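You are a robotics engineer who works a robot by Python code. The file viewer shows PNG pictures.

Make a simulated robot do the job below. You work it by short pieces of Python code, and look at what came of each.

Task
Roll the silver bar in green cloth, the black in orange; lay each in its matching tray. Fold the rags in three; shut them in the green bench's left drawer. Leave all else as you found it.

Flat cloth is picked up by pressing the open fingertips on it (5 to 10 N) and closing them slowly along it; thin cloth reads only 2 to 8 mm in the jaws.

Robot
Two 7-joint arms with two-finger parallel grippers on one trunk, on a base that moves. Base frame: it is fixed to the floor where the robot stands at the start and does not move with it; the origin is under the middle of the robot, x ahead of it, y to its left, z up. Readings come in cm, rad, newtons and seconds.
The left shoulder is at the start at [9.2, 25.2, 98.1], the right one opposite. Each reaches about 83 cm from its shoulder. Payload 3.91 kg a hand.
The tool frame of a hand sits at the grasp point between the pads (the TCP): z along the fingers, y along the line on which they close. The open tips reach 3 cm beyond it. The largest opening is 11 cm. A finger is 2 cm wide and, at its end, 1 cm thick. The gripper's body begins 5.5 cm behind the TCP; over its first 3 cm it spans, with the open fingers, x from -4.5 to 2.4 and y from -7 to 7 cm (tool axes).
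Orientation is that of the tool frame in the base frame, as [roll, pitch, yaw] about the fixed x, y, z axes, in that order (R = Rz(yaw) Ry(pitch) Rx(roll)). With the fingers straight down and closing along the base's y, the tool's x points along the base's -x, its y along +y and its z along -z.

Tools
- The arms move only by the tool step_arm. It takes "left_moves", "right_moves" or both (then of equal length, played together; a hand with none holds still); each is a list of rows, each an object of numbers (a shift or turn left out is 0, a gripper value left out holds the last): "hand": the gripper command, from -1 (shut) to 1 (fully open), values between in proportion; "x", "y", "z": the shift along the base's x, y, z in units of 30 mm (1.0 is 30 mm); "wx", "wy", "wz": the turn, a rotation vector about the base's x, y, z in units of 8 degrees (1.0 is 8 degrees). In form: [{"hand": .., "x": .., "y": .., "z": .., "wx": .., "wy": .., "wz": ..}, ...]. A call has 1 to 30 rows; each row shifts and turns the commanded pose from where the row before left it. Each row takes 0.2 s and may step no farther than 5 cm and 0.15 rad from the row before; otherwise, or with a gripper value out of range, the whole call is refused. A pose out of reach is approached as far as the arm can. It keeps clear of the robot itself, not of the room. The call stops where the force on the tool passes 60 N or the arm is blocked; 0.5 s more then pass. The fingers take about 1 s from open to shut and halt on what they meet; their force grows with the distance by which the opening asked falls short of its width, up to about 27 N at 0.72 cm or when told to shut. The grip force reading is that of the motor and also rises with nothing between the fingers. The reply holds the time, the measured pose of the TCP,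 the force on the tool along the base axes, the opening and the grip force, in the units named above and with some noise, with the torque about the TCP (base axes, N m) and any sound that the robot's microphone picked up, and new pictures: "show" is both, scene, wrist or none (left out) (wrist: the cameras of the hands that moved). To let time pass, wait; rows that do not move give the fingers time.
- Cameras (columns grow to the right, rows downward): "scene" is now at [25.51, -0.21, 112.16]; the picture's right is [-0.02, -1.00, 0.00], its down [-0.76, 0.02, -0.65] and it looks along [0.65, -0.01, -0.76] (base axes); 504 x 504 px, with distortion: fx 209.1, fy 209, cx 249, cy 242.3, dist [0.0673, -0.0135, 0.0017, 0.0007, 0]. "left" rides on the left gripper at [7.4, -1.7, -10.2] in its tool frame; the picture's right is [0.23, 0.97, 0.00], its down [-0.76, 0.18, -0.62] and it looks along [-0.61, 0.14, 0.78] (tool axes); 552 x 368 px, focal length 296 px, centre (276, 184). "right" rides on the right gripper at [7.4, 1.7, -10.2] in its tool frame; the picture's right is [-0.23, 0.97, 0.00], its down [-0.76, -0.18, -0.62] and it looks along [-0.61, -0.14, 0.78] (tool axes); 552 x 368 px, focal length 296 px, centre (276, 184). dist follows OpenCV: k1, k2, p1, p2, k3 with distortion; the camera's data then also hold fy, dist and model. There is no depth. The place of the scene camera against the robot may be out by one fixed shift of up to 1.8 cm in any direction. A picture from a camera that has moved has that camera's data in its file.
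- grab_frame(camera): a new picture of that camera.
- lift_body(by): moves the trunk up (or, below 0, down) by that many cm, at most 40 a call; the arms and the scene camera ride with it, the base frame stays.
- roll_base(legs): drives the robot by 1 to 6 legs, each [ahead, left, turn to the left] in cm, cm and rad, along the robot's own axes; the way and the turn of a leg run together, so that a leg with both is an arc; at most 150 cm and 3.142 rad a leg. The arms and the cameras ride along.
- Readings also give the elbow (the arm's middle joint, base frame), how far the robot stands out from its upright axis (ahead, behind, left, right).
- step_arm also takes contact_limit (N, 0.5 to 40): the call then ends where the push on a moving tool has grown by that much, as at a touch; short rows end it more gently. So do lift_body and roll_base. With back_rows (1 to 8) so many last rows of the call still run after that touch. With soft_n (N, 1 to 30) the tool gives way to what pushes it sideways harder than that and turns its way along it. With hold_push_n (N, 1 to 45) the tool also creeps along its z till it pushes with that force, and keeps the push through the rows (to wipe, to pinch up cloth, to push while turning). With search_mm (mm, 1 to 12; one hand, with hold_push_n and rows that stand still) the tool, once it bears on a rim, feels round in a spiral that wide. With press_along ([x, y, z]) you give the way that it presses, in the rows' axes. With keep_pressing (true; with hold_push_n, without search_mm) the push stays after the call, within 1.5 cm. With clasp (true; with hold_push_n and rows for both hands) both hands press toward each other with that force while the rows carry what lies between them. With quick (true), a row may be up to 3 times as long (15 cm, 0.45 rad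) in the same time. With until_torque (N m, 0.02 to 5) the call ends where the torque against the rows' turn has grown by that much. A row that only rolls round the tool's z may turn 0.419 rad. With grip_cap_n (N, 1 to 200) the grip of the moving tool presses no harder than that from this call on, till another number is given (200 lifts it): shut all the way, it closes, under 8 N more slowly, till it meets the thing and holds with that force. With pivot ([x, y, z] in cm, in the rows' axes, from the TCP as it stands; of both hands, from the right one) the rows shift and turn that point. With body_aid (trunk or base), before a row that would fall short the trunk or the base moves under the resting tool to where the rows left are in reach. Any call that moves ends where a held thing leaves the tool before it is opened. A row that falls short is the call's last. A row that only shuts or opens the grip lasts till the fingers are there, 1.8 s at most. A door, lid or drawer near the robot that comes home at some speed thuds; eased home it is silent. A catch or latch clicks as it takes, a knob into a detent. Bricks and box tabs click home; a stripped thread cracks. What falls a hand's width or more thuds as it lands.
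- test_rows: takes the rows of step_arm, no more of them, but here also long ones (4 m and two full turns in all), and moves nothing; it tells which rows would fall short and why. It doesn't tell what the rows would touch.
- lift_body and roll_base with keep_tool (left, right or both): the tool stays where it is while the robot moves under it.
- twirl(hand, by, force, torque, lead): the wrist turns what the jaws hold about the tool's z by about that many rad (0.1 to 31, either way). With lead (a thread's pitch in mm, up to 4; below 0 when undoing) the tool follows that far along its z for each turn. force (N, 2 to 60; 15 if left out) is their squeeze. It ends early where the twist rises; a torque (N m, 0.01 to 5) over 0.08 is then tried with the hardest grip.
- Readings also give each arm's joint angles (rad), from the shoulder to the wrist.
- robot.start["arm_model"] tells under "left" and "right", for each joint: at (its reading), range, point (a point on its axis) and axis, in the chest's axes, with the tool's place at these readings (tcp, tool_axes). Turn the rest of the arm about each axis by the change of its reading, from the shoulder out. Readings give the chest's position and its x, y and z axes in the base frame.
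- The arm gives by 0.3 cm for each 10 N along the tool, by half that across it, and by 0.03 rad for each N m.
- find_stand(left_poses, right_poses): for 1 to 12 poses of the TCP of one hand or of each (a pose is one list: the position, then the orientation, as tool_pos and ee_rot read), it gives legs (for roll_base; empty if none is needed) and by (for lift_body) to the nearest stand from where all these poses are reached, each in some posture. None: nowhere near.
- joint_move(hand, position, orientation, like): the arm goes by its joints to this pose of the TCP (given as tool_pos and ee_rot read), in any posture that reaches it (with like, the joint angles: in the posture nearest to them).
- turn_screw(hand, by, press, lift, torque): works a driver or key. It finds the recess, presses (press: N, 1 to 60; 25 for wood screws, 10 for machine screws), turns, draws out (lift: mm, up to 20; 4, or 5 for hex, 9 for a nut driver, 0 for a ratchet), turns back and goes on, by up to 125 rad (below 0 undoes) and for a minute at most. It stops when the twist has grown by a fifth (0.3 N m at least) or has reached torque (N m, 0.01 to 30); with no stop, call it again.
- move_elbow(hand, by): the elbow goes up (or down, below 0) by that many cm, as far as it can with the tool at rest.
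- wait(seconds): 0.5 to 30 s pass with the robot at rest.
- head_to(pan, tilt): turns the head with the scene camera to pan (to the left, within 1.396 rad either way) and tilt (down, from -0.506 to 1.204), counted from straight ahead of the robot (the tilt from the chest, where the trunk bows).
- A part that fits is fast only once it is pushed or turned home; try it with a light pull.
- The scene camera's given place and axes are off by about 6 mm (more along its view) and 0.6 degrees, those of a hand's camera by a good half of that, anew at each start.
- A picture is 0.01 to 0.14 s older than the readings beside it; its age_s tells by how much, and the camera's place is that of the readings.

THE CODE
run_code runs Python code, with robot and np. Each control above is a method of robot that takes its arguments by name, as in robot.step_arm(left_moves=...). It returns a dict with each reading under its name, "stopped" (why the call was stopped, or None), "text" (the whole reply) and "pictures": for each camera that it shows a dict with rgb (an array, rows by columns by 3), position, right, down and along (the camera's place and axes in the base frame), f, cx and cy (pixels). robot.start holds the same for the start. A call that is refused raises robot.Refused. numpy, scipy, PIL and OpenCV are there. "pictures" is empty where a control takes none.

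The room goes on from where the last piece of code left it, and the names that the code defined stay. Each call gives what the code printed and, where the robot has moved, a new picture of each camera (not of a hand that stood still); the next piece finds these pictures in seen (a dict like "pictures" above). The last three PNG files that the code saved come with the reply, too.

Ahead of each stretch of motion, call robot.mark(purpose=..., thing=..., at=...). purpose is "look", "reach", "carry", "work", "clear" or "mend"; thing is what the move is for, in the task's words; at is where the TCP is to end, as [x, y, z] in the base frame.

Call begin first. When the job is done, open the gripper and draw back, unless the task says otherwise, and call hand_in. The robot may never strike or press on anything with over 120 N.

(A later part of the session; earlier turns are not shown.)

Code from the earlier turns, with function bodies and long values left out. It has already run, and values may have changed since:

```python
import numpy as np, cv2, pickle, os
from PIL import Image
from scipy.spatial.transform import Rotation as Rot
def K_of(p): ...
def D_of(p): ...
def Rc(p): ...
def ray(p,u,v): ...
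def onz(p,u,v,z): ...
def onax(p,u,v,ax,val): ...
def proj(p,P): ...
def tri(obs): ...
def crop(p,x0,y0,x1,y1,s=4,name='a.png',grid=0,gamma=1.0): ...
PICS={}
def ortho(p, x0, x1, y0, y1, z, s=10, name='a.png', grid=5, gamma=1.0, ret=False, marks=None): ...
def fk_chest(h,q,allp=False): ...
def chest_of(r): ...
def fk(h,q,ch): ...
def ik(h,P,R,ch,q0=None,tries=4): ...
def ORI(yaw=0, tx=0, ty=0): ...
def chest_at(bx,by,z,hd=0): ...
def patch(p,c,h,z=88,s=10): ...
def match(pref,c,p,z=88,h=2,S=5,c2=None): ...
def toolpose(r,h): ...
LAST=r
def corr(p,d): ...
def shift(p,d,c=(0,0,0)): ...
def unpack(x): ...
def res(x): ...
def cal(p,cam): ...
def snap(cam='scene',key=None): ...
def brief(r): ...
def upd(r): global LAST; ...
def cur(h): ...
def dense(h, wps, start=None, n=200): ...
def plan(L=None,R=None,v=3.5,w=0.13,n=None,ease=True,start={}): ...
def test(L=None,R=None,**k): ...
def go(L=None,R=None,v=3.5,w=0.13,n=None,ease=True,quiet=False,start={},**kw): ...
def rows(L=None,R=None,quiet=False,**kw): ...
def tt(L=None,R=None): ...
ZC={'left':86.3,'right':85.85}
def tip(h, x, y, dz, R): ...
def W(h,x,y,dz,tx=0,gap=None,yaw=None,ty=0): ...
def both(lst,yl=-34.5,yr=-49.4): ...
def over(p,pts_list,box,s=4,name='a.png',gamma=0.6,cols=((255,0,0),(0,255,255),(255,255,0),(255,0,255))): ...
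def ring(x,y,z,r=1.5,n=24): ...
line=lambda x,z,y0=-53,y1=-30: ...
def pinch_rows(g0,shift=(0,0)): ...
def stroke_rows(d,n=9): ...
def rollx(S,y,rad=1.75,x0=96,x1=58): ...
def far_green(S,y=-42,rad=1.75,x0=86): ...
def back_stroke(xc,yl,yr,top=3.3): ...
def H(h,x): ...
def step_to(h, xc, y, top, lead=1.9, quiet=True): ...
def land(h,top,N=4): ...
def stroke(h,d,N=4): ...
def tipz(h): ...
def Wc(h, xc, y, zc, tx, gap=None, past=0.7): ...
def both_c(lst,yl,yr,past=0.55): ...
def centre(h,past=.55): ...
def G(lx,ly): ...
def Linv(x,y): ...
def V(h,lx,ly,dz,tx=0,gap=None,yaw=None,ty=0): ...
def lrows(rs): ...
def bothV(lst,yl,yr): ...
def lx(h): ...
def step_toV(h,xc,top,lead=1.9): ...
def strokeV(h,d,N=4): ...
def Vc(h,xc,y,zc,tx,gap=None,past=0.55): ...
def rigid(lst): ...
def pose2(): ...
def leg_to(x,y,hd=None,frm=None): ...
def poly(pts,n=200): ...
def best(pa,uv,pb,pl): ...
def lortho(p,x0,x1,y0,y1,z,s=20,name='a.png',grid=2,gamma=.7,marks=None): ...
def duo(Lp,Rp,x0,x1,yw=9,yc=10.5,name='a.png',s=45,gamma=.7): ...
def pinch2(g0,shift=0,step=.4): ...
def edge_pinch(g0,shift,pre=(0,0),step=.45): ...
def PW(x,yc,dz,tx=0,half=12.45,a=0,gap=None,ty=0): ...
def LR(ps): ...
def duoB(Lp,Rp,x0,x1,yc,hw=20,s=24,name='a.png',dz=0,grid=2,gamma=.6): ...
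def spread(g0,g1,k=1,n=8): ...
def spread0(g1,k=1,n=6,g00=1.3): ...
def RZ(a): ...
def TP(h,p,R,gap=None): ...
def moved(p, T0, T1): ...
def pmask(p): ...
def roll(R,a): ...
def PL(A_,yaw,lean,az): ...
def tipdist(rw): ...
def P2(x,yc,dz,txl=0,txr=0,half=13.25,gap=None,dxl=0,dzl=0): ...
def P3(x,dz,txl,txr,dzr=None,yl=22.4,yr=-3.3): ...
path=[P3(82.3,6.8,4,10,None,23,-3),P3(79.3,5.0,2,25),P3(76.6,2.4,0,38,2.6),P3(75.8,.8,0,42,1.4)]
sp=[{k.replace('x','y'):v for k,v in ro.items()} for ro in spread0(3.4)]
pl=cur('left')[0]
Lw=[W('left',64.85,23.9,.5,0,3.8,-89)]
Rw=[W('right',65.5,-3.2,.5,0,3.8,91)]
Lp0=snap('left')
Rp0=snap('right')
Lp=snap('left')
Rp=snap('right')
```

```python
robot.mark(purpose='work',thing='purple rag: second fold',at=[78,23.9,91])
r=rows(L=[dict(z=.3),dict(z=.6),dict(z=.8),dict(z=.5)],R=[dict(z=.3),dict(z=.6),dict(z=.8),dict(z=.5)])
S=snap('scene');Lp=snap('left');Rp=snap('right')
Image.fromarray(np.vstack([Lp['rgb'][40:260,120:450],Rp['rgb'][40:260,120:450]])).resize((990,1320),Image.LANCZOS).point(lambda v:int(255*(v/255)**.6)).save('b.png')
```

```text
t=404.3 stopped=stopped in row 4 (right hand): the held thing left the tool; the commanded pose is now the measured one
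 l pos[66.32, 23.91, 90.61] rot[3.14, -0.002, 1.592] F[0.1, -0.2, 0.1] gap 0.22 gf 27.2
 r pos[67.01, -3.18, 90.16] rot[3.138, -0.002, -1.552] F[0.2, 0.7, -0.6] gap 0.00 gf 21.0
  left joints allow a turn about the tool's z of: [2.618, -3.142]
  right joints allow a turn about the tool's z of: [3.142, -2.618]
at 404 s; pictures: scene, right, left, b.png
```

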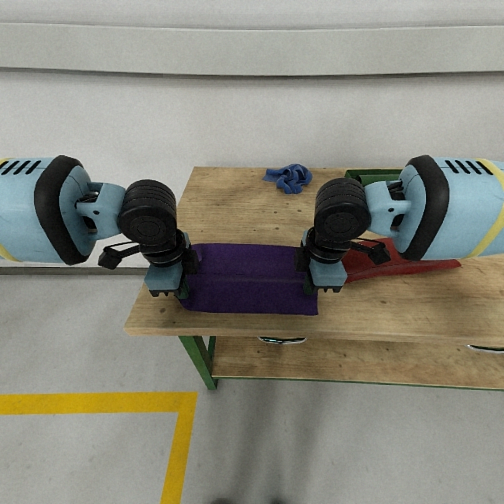

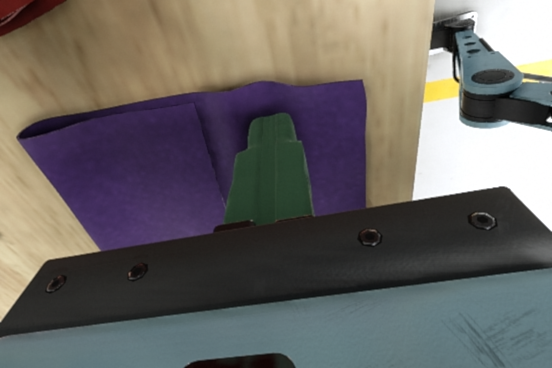

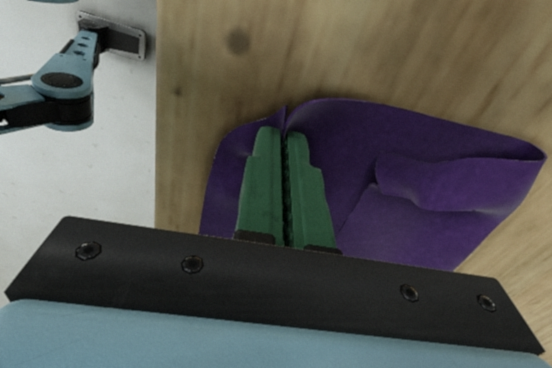

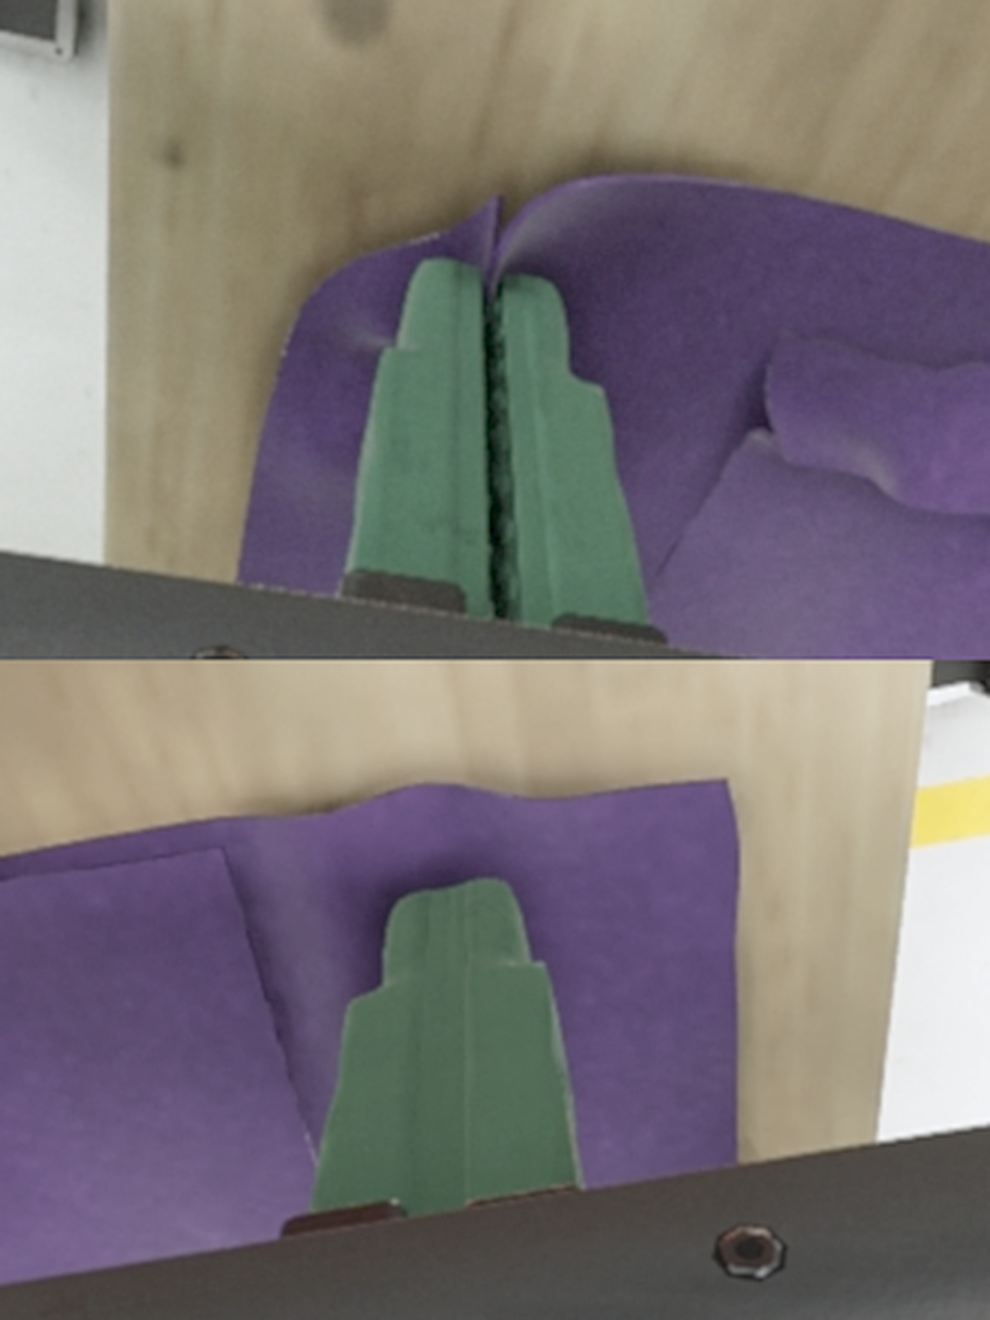

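```python
duoB(Lp,Rp,58,86,10.5,18,26,'b.png',0,1)
ortho(S,56,92,-14,34,86.4,20,'a.png',2,.6)
```

```text
at 404 s; pictures: b.png, a.png
```

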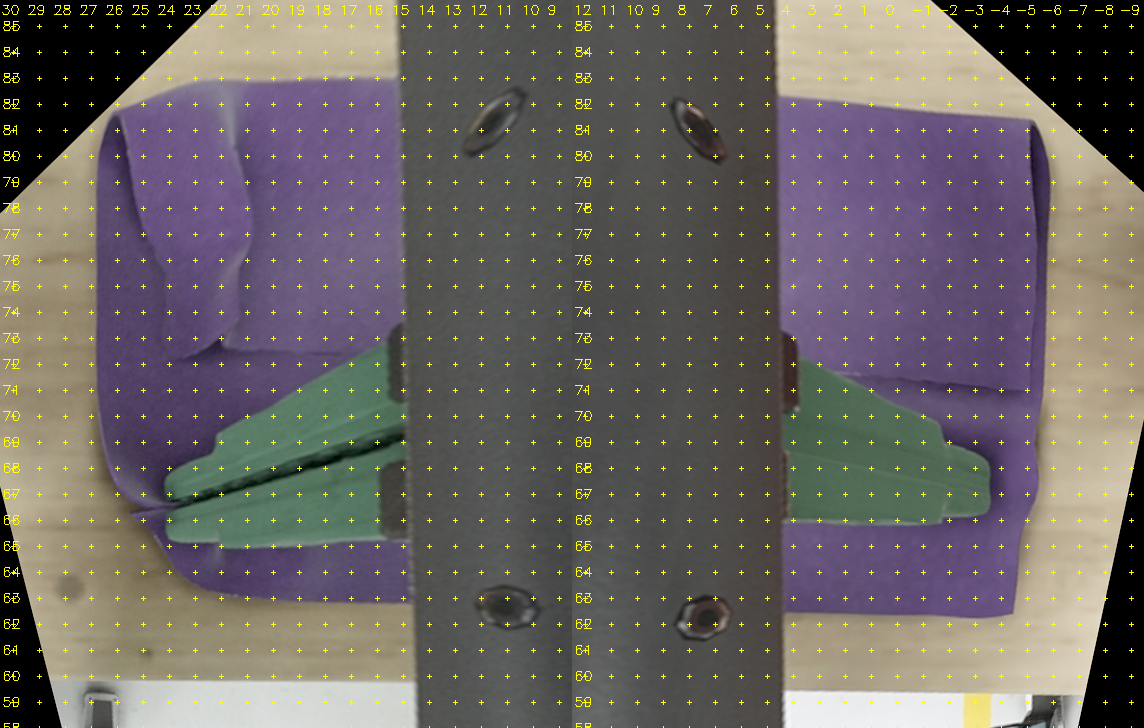

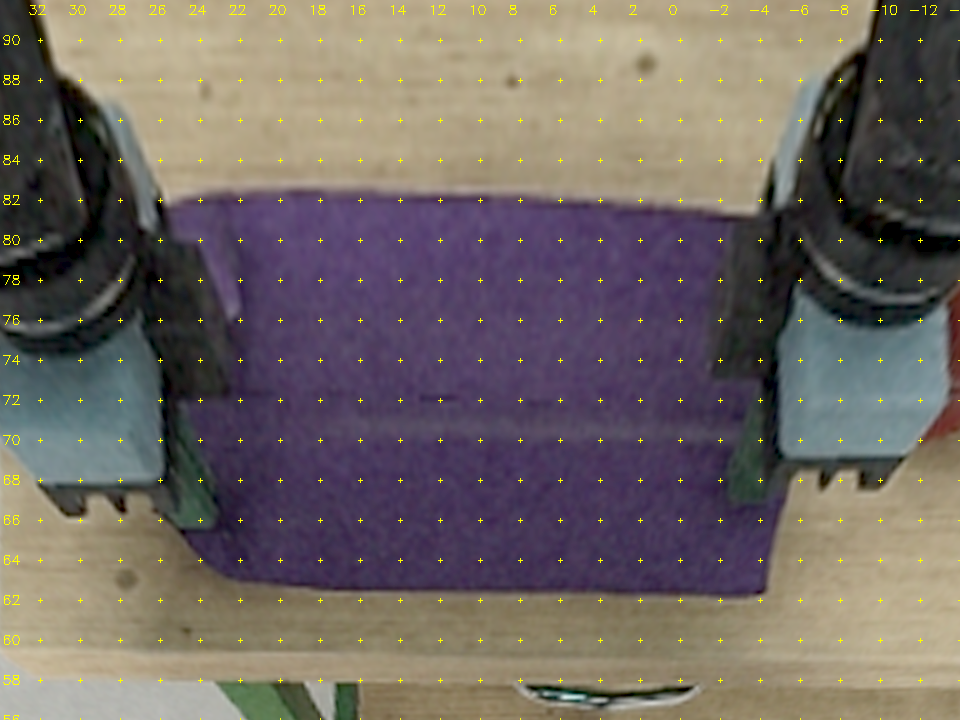

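```python
robot.mark(purpose='mend',thing='purple rag: right corner',at=[66.5,-2.4,88.9])
go(None,[W('right',65.6,-2.7,1.6,0,3.0,89),W('right',64.85,-2.4,.5,0,4.2,88)],n=5,quiet=True)
Rp0=snap('right')
r=rows(R=edge_pinch(4.2,1.7,step=.42),hold_push_n=8)
Rp=snap('right')
Image.fromarray(np.hstack([ortho(b,59,70,-9,2,ZC['right'],45,None,1,.55,ret=True) for b in(Rp0,Rp)])).save('a.png')
```

```text
t=408.7 stopped=None
 l pos[66.27, 23.9, 90.64] rot[3.14, -0.002, 1.592] F[0.2, -0.6, -0.2] gap 0.22 gf 26.8
 r pos[66.55, -2.34, 88.8] rot[3.138, -0.003, -1.609] F[-1.9, -0.3, 8.7] gap 0.43 gf 4.1
  right joints allow a turn about the tool's z of: [3.142, -2.793]
at 409 s; pictures: scene, right, a.png
```

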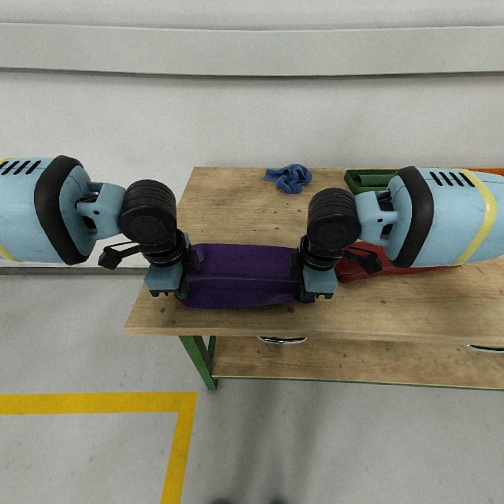

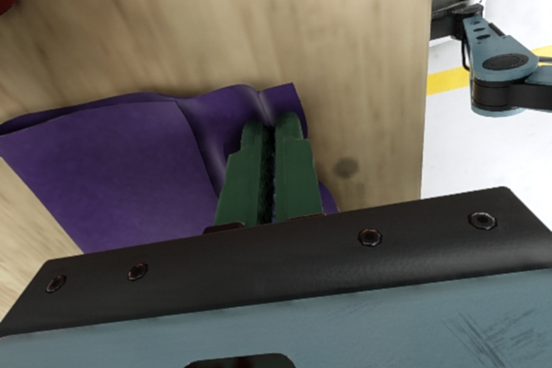

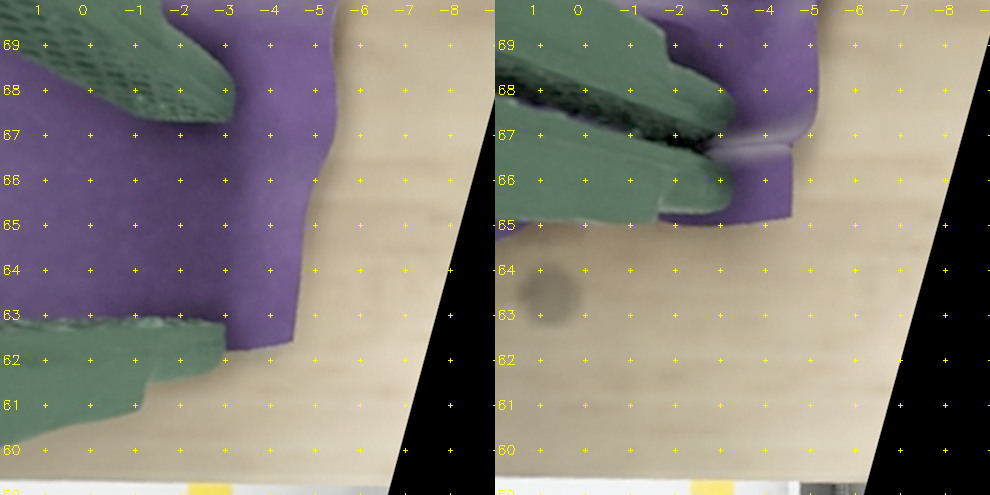

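```python
Lw=[W('left',67.6,23.85,3.8,0,None,-90),W('left',71.3,23.7,5.4,-8,None,-91.5)]
Rw=[W('right',67.2,-2.35,2.6,0,0,88),W('right',70.2,-2.5,4.2,-8,0,88)]
for tx_ in(-32,-26,-20,-14):
    L2=[W('left',75.3,23.6,4.0,(tx_-8)/2-3,None,-92),W('left',77.2,23.5,1.6,tx_,None,-92)];R2=[W('right',73.3,-2.6,3.3,(tx_-8)/2-3,None,88),W('right',74.7,-2.65,1.6,tx_,None,88)]
    if 'every row' in tt(Lw+L2,Rw+R2):break
print(tx_)
robot.mark(purpose='work',thing='purple rag: second fold',at=[float(v) for v in L2[-1][0]])
go(Lw,Rw,v=1.3)
S=snap('scene');Lp=snap('left');Rp=snap('right')
Image.fromarray(np.vstack([Lp['rgb'][10:260,120:450],Rp['rgb'][10:260,120:450]])).resize((825,1250),Image.LANCZOS).point(lambda v:int(255*(v/255)**.6)).save('b.png')
```

```text
5 rows: every row is in reach
-32
t=410.7 stopped=None
 l pos[71.66, 23.67, 94.66] rot[-3.007, 0.007, 1.548] F[-0.4, -0.6, -0.2] gap 0.22 gf 26.5
 r pos[70.63, -2.51, 92.7] rot[3.004, 0.004, -1.602] F[0.3, 0.6, -0.2] gap 0.24 gf 27.2
  left joints allow a turn about the tool's z of: [2.443, -3.84]
  right joints allow a turn about the tool's z of: [3.491, -2.618]
at 411 s; pictures: scene, right, left, b.png
```

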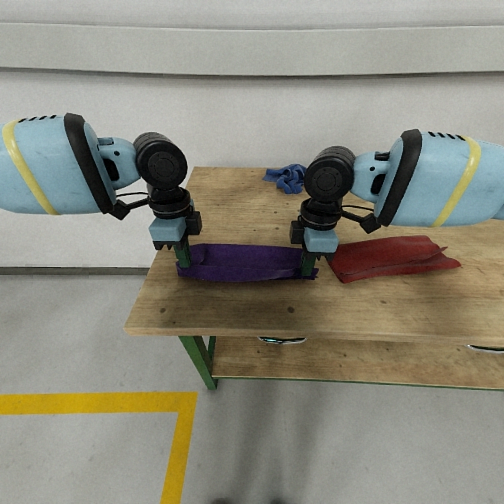

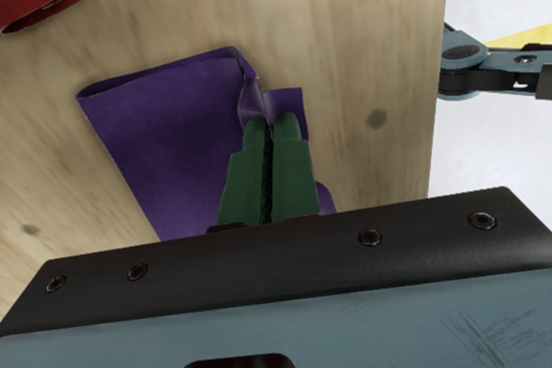

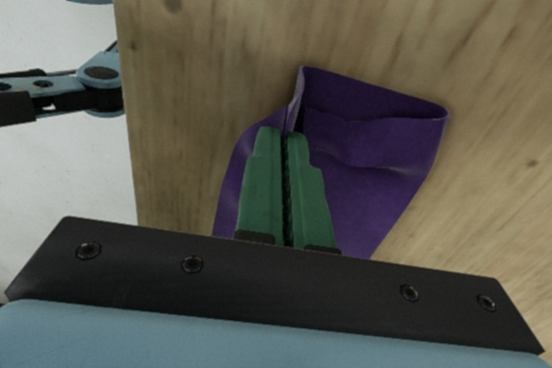

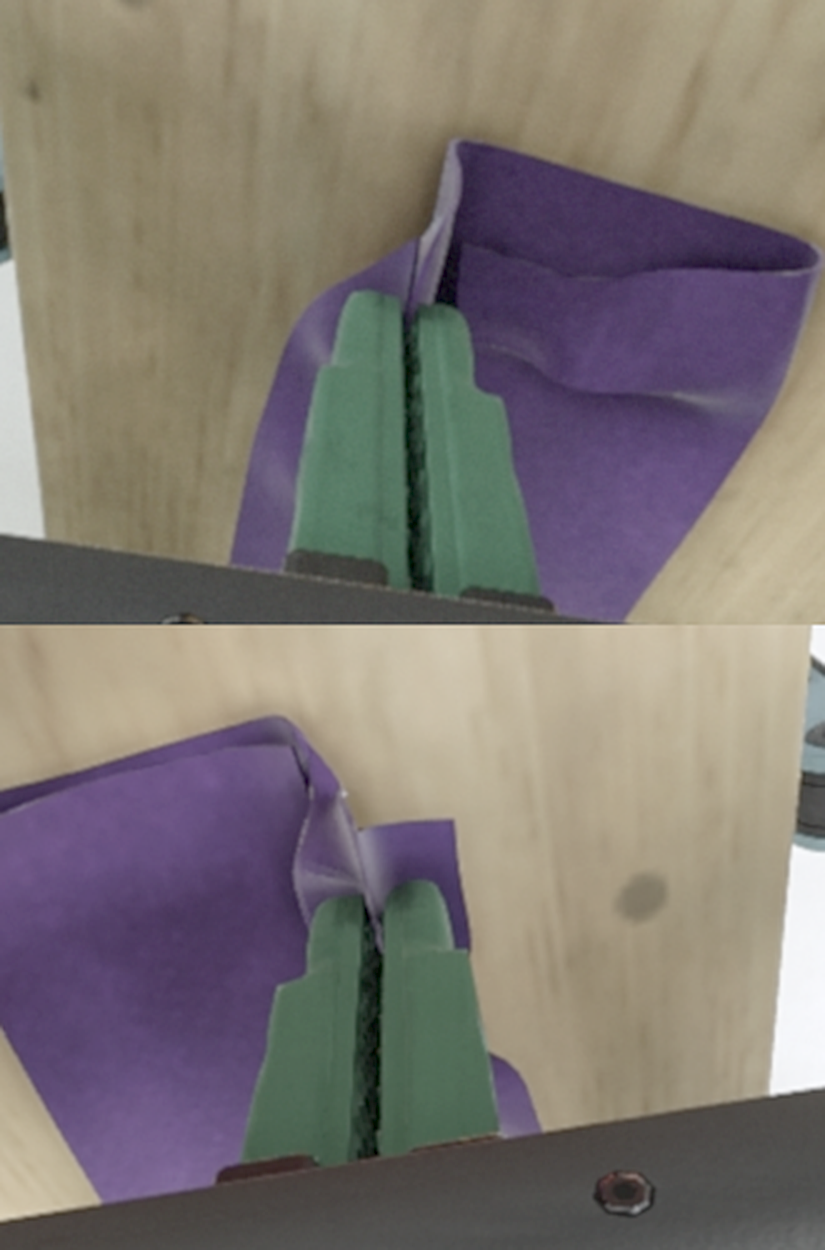

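```python
go(L2,R2,v=1.3)
Lp0=snap('left');Rp0=snap('right')
robot.mark(purpose='clear',thing='purple rag',at=[79,24,99])
go([W('left',77.6,23.5,2.2,-32,2.0,-92)],[W('right',75.1,-2.7,2.2,-32,2.0,88)],n=3,quiet=True)
go([W('left',77.8,23.5,4.0,-27,3.0,-92),W('left',77,22,9,-5,3.6,-92)],[W('right',75.4,-2.7,4.0,-27,3.0,88),W('right',76,-2,9,-5,3.6,88)],v=1.8)
S=snap('scene');Lp=snap('left');Rp=snap('right')
duoB(Lp,Rp,66,88,10.5,18,26,'b.png',.6,1)
ortho(S,62,88,-14,34,86.7,20,'a.png',2,.6)
Image.fromarray(np.hstack([Lp0['rgb'],Rp0['rgb']])).point(lambda v:int(255*(v/255)**.6)).save('c.png')
```

```text
t=413.0 stopped=None
 l pos[78.82, 23.52, 90.43] rot[-2.578, 0.016, 1.533] F[-0.1, -1.4, 0.0] gap 0.19 gf 27.5
 r pos[76.26, -2.68, 90.02] rot[2.585, -0.021, -1.595] F[0.5, 1.2, 0.7] gap 0.27 gf 27.3
  left joints allow a turn about the tool's z of: [1.92, -4.189]
  right joints allow a turn about the tool's z of: [4.014, -2.094]
t=415.9 stopped=None
 l pos[77.22, 21.91, 98.35] rot[-3.058, 0.005, 1.534] F[0.0, -0.1, 0.3] gap 3.65 gf 0.1
 r pos[76.17, -2.04, 97.83] rot[3.052, 0.0, -1.604] F[0.3, 0.3, -0.4] gap 3.67 gf 0.1
  left joints allow a turn about the tool's z of: [2.269, -4.014]
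  right joints allow a turn about the tool's z of: [3.84, -2.443]
at 416 s; pictures: scene, right, left, b.png, a.png, c.png
```

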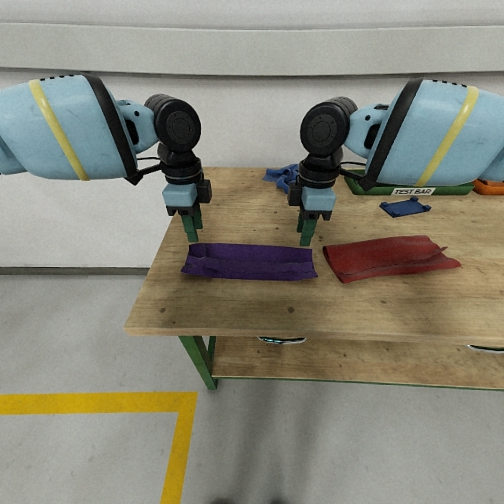

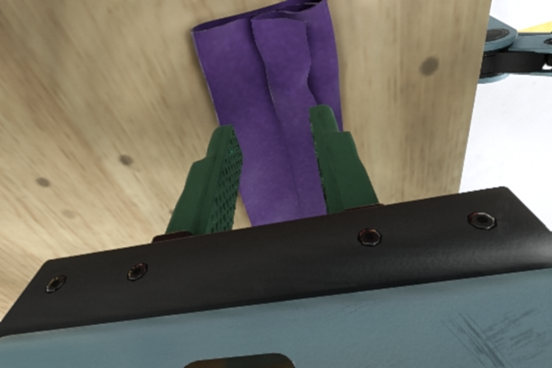

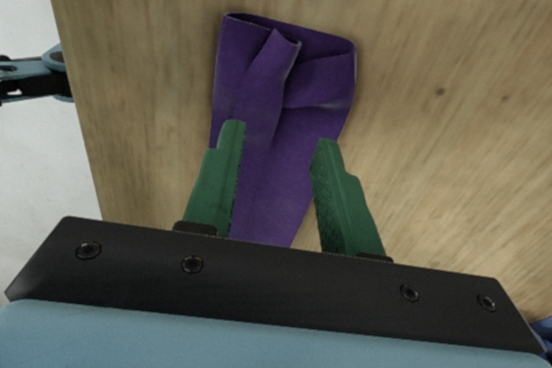

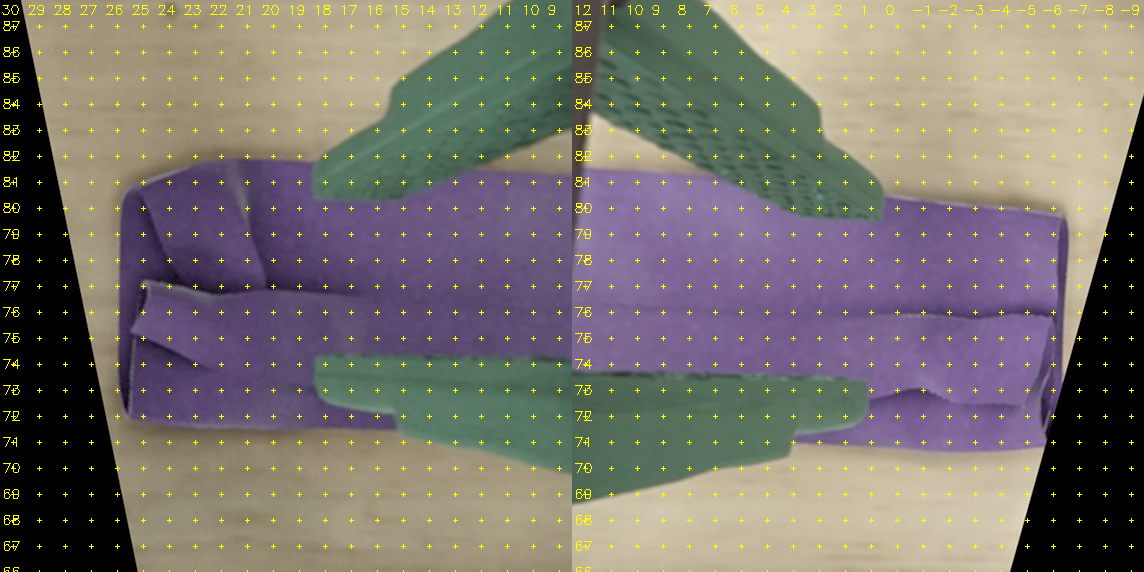

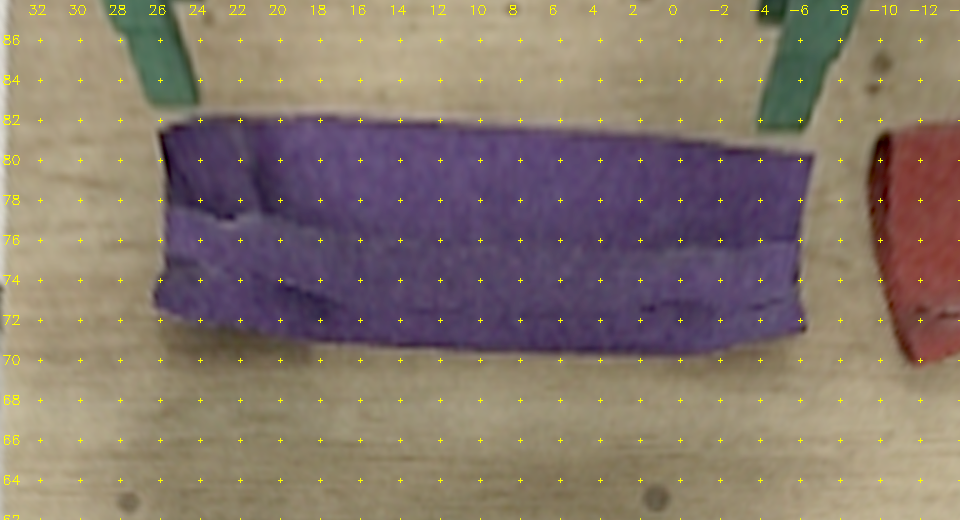

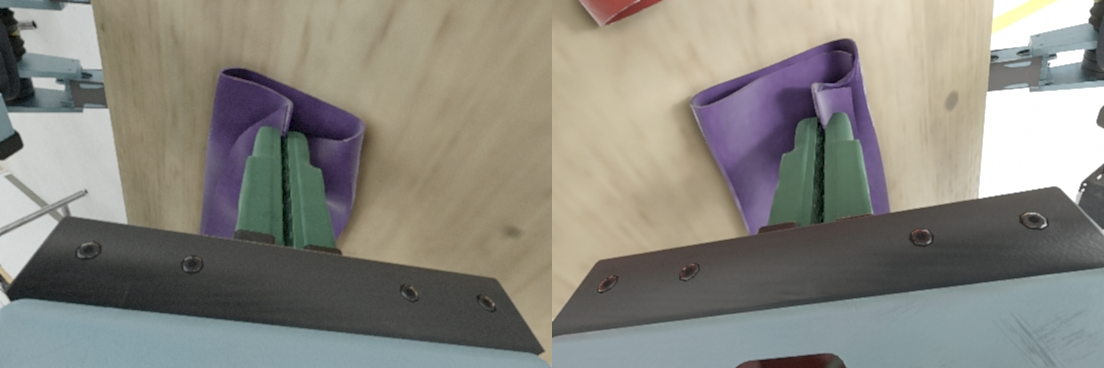

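```python
Lw=[W('left',73.6,19.6,3.5,2,1.4,-92),W('left',73.15,19.5,1.2,2.5,1.25,-92)]
Rw=[W('right',72.7,-2.9,3.5,2,1.4,88),W('right',72.3,-3.0,1.2,2.5,1.25,88)]
robot.mark(purpose='mend',thing='purple rag: doubled hem',at=[float(v) for v in Lw[-1][0]])
go(Lw,Rw,v=2.2,quiet=True)
Lp0=snap('left');Rp0=snap('right')
sp=[{},{},{},{}]+[dict(gap=1.25+.55*(i+1),x=.275,wy=.25) for i in range(4)]+[{},{}]
r=rows(L=sp,R=sp,hold_push_n=6);print(r['left_torque'],r['right_torque'],tipz('left'),tipz('right'))
Lp=snap('left');Rp=snap('right')
Image.fromarray(np.vstack([np.hstack([ortho(a,68,84,14,29,ZC['left']+.5,36,None,1,.55,ret=True),ortho(b,68,84,-9,6,ZC['right']+.5,36,None,1,.55,ret=True)]) for a,b in((Lp0,Rp0),(Lp,Rp))])).save('a.png')
```

```text
t=420.2 stopped=None
 l pos[74.15, 19.5, 89.51] rot[3.108, 0.002, 1.537] F[-1.7, -0.5, 5.3] gap 3.43 gf 0.1
 r pos[73.31, -3.0, 89.13] rot[-3.115, -0.004, -1.602] F[-0.1, 1.0, 5.2] gap 3.51 gf 0.8
  left joints allow a turn about the tool's z of: [2.443, -3.491]
  right joints allow a turn about the tool's z of: [3.316, -2.618]
[-0.01, -0.15, -0.03] [-0.09, 0.14, 0.0] 0.21000000000000796 0.28000000000000114
at 420 s; pictures: scene, right, left, a.png
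```

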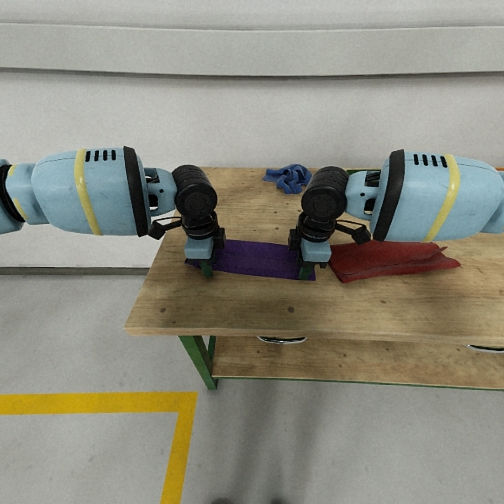

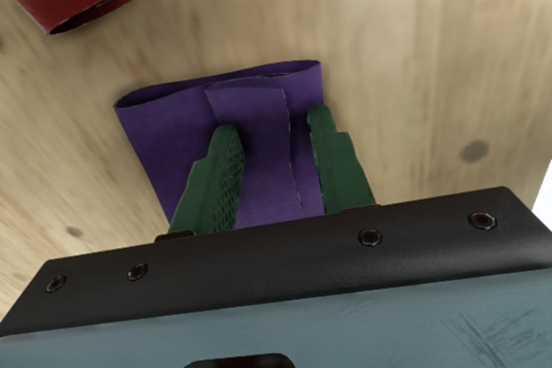

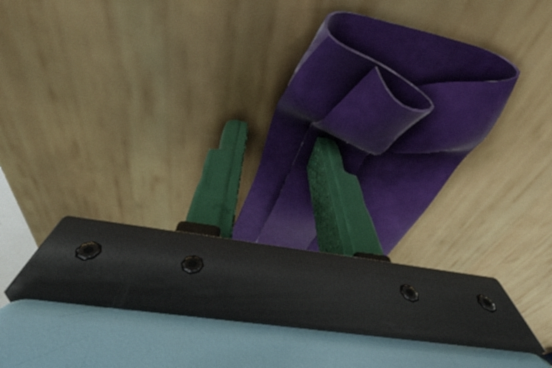

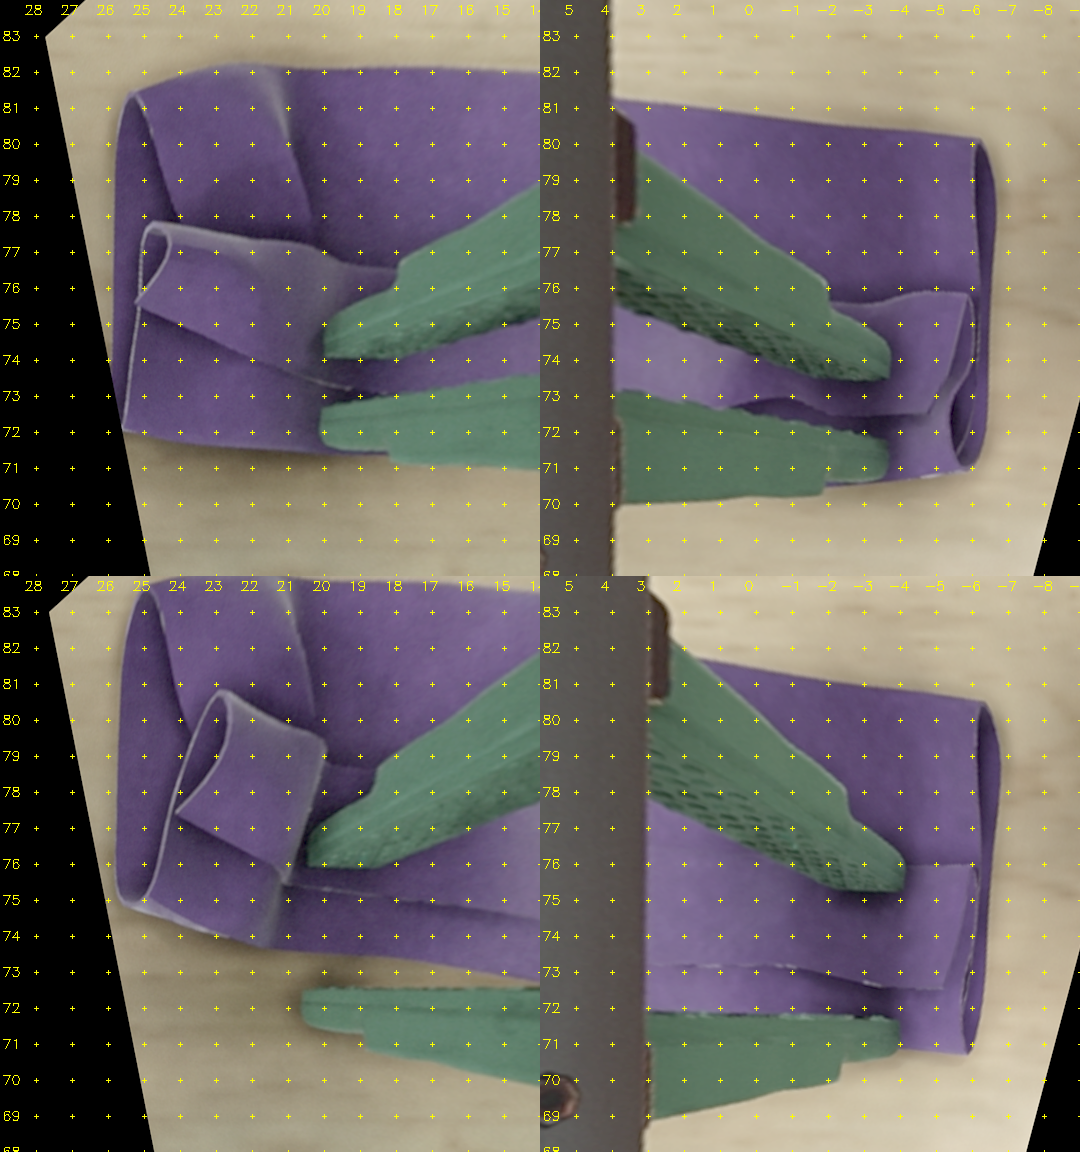

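```python
robot.mark(purpose='clear',thing='purple rag',at=[76,19.5,101])
go([W('left',74.1,19.5,3,1,3.45,-92),W('left',76,20,12,4,3.8,-80)],[W('right',73.3,-3,3,1,3.45,88),W('right',72,-8,12,4,3.8,90)],v=2.6)
S=snap('scene','s_b0');Lp=snap('left');Rp=snap('right')
duoB(Lp,Rp,66,88,10.5,18,26,'b.png',.6,1)
def pose6(w): return [float(v) for v in w[0]]+[float(v) for v in Rot.from_matrix(w[1]).as_euler('xyz')]
for tx_ in(0,10,20,30):
    print(tx_,robot.find_stand(left_poses=[pose6(W('left',116.5,2.5,0,tx_,None,-10))])['text'])
```

```text
t=422.1 stopped=None
 l pos[75.87, 20.03, 101.0] rot[3.079, 0.014, 1.743] F[-0.1, -0.4, -0.4] gap 3.78 gf 0.1
 r pos[71.84, -8.07, 100.59] rot[-3.07, 0.002, -1.573] F[0.4, 0.5, -0.1] gap 3.78 gf 0.0
  left joints allow a turn about the tool's z of: [2.618, -3.316]
  right joints allow a turn about the tool's z of: [3.491, -2.443]
0 legs: [[22.5, -22.5, 0.0], [0.0, 0.0, -0.524]]
by: 0.0
10 legs: [[22.5, -22.5, 0.0], [0.0, 0.0, -0.524]]
by: 0.0
20 legs: [[22.5, -7.5, 0.0], [0.0, 0.0, -0.524]]
by: 0.0
30 legs: [[30.0, -22.5, 0.0]]
by: 0.0
at 422 s; pictures: scene, right, left, b.png
```

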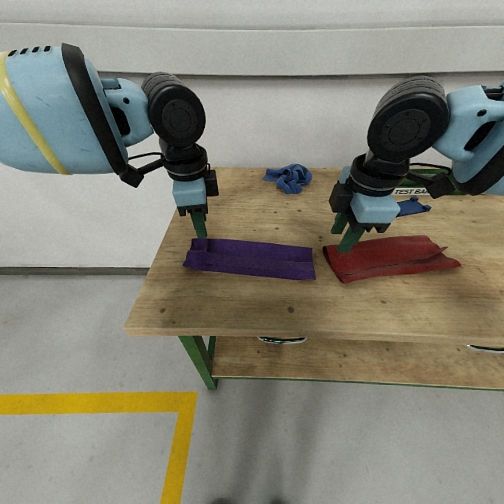

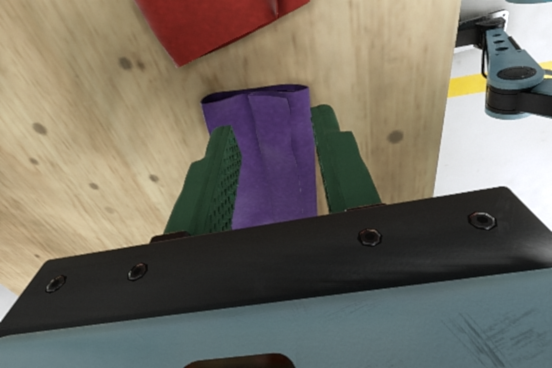

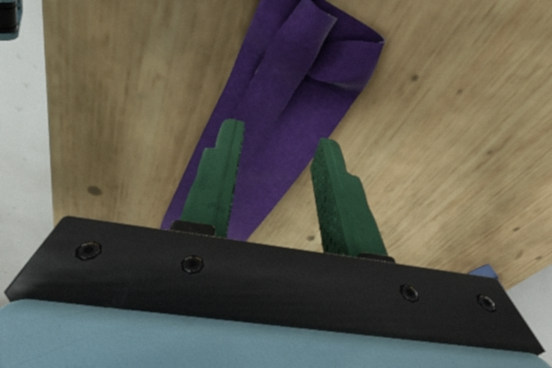

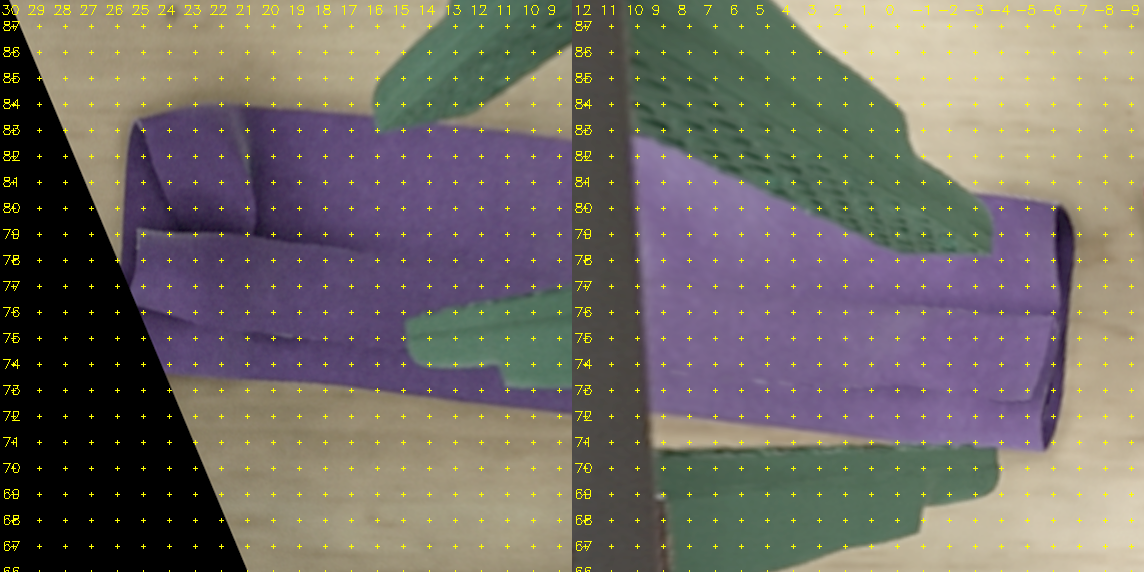

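```python
Image.fromarray(np.vstack([Lp['rgb'],Rp['rgb']])).resize((828,1104)).save('b.png')
crop(S,60,280,504,504,2,'a.png',20,.8)
print(LAST['stands out'],pose2(),S['position'])
for uv in((213,389),(225,377),(400,384)): print([onz(S,*uv,z).round(1) for z in(0,15,25)])
for uv in((200,500),(280,500)): print([onz(S,*uv,z).round(1) for z in(0,15,25)])
```

```text
[61.0, 29.0, 43.0, 51.0] [20.89  9.67  0.01] [ 42.27   9.83 127.66]
[array([65.3, 27.3,  0. ]), array([62.6, 25.2, 15. ]), array([60.8, 23.9, 25. ])]
[array([70.2, 21.8,  0. ]), array([66.9, 20.4, 15. ]), array([64.7, 19.4, 25. ])]
[array([ 69.2, -66.1,   0. ]), array([ 66.1, -57.2,  15. ]), array([ 64. , -51.2,  25. ])]
[array([32.1, 27.6,  0. ]), array([33.3, 25.5, 15. ]), array([34.1, 24.1, 25. ])]
[array([32.2, -2.4,  0. ]), array([33.4, -1. , 15. ]), array([34.2, -0. , 25. ])]
at 422 s; pictures: b.png, a.png
```

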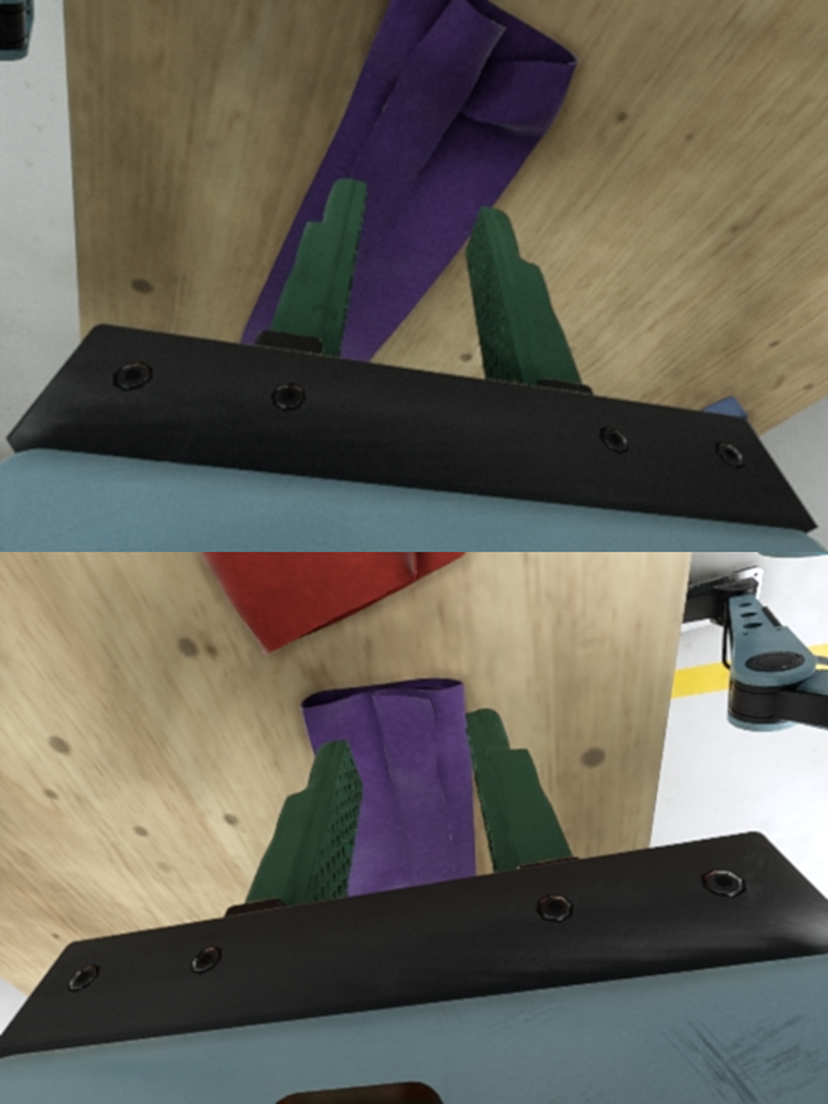

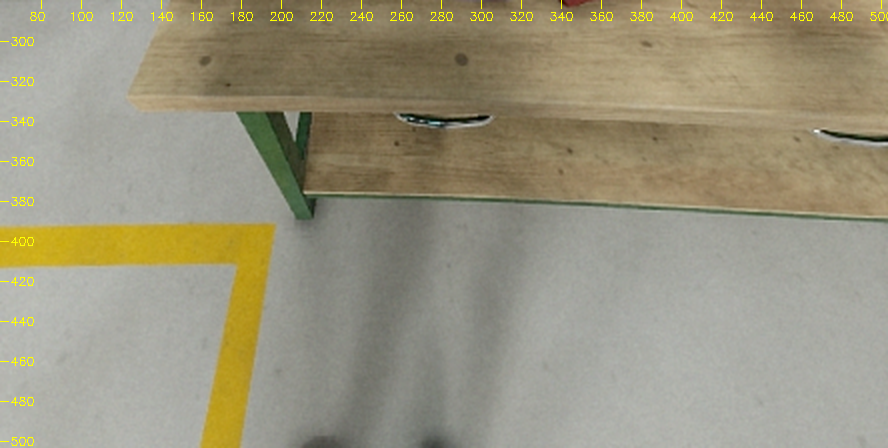

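```python
ortho(PICS['s_p1'],104,128,-18,10,86.3,36,'a.png',2,.6)
crop(PICS['s_p1'],255,175,330,235,12,'b.png',5,.6)
```

```text
at 422 s; pictures: a.png, b.png
```

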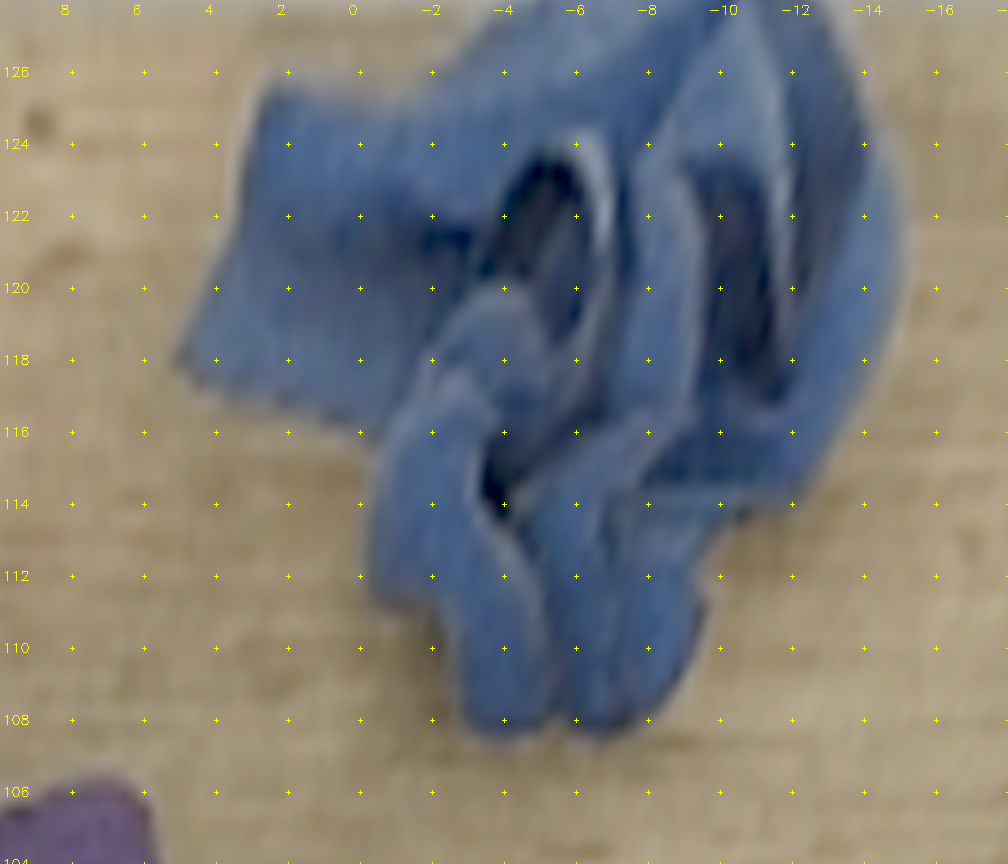

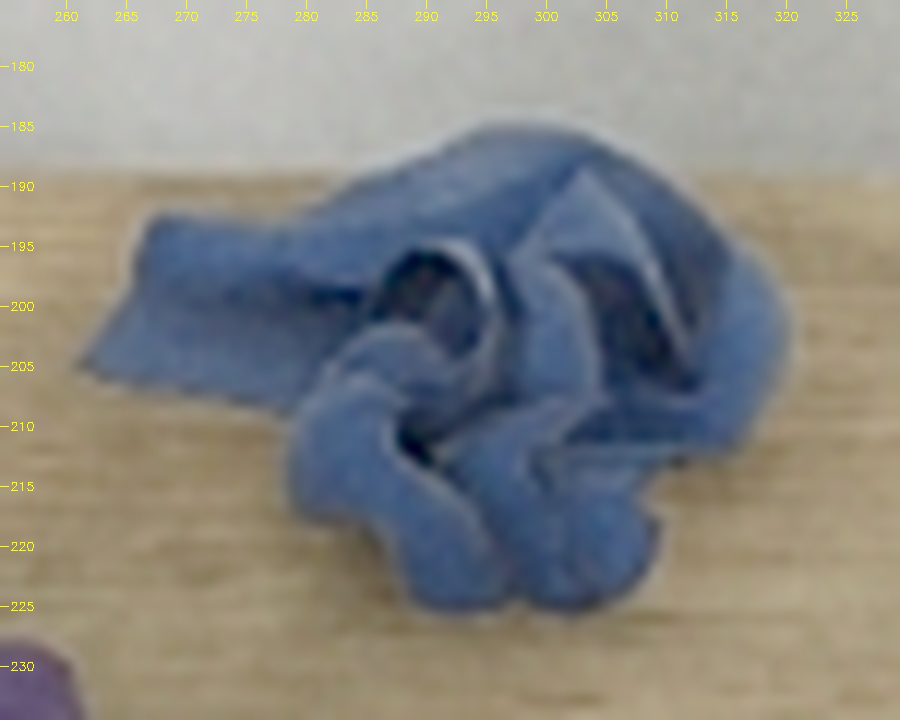

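```python
q0=LAST['left_joint angles'];print(LAST['chest position'])
for bx,by,hd in((42,-14,-.45),(42,-20,-.45),(43,-16,-.55),(44,-16,-.55),(42,-10,-.6),(44,-18,-.35)):
    o=[]
    for cz in(114.6,108):
      for tx_ in(0,6,12):
        w_=W('left',119,2.2,0,tx_,None,-19);e,q=ik('left',w_[0],w_[1],chest_at(bx,by,cz,hd),q0,2);o.append('%.1f(q4 %.2f)'%(e,q[3]))
    print(bx,by,hd,o)
```

```text
[25.56, 9.6, 114.66]
42 -14 -0.45 ['0.0(q4 0.79)', '0.0(q4 0.99)', '0.0(q4 1.16)', '0.0(q4 0.95)', '0.0(q4 1.13)', '0.0(q4 1.27)']
42 -20 -0.45 ['0.0(q4 0.80)', '0.0(q4 1.00)', '0.0(q4 1.16)', '0.0(q4 0.96)', '0.0(q4 1.13)', '0.0(q4 1.28)']
43 -16 -0.55 ['0.0(q4 1.05)', '0.0(q4 1.21)', '0.0(q4 1.34)', '0.0(q4 1.17)', '0.0(q4 1.31)', '0.0(q4 1.44)']
44 -16 -0.55 ['0.0(q4 1.13)', '0.0(q4 1.27)', '0.0(q4 1.40)', '0.0(q4 1.23)', '0.0(q4 1.37)', '0.0(q4 1.49)']
42 -10 -0.6 ['0.0(q4 1.03)', '0.0(q4 1.19)', '0.0(q4 1.32)', '0.0(q4 1.15)', '0.0(q4 1.29)', '0.0(q4 1.42)']
44 -18 -0.35 ['0.0(q4 0.79)', '0.0(q4 1.00)', '0.0(q4 1.16)', '0.0(q4 0.96)', '0.0(q4 1.13)', '0.0(q4 1.28)']
at 422 s; pictures: none, as the robot has not moved
```

```python
robot.mark(purpose='reach',thing='blue rag',at=[119,2.2,89.4])
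p0=pose2();hd=-.48;d=np.array([41.5,-14])-p0[:2];th=hd-p0[2]
# a leg with shift and turn is an arc: body-frame speed is constant
c,s_=np.cos(p0[2]),np.sin(p0[2]);dl=np.array([c*d[0]+s_*d[1],-s_*d[0]+c*d[1]])
M=np.array([[np.sin(th),-(1-np.cos(th))],[1-np.cos(th),np.sin(th)]])/th;vb=np.linalg.solve(M,dl);print('straight',dl,'arc',vb)
```

```text
straight [ 20.47 -23.79] arc [ 25.84 -18.35]
at 422 s; pictures: none, as the robot has not moved
```

```python
def arc_to(x,y,hd):
    p0=pose2();d=np.array([x,y])-p0[:2];th=hd-p0[2];c,s_=np.cos(p0[2]),np.sin(p0[2]);dl=np.array([c*d[0]+s_*d[1],-s_*d[0]+c*d[1]])
    if abs(th)>1e-3: dl=np.linalg.solve(np.array([[np.sin(th),-(1-np.cos(th))],[1-np.cos(th),np.sin(th)]])/th,dl)
    return [float(dl[0]),float(dl[1]),float(th)]
r=upd(robot.roll_base(legs=[arc_to(41.3,-14,-.48)]));brief(r);print(pose2())
S=snap('scene','s_b1');Lp=snap('left')
```

```text
t=424.6 stopped=None
 l pos[94.93, -29.62, 101.01] rot[3.079, 0.014, 1.27] F[0.1, -0.2, 0.2] gap 3.78 gf 0.0
 r pos[78.6, -52.79, 100.59] rot[-3.072, 0.0, -2.047] F[0.5, 0.0, -0.3] gap 3.78 gf 0.0
[ 41.56 -13.96  -0.47]
at 425 s; pictures: scene, right, left
```

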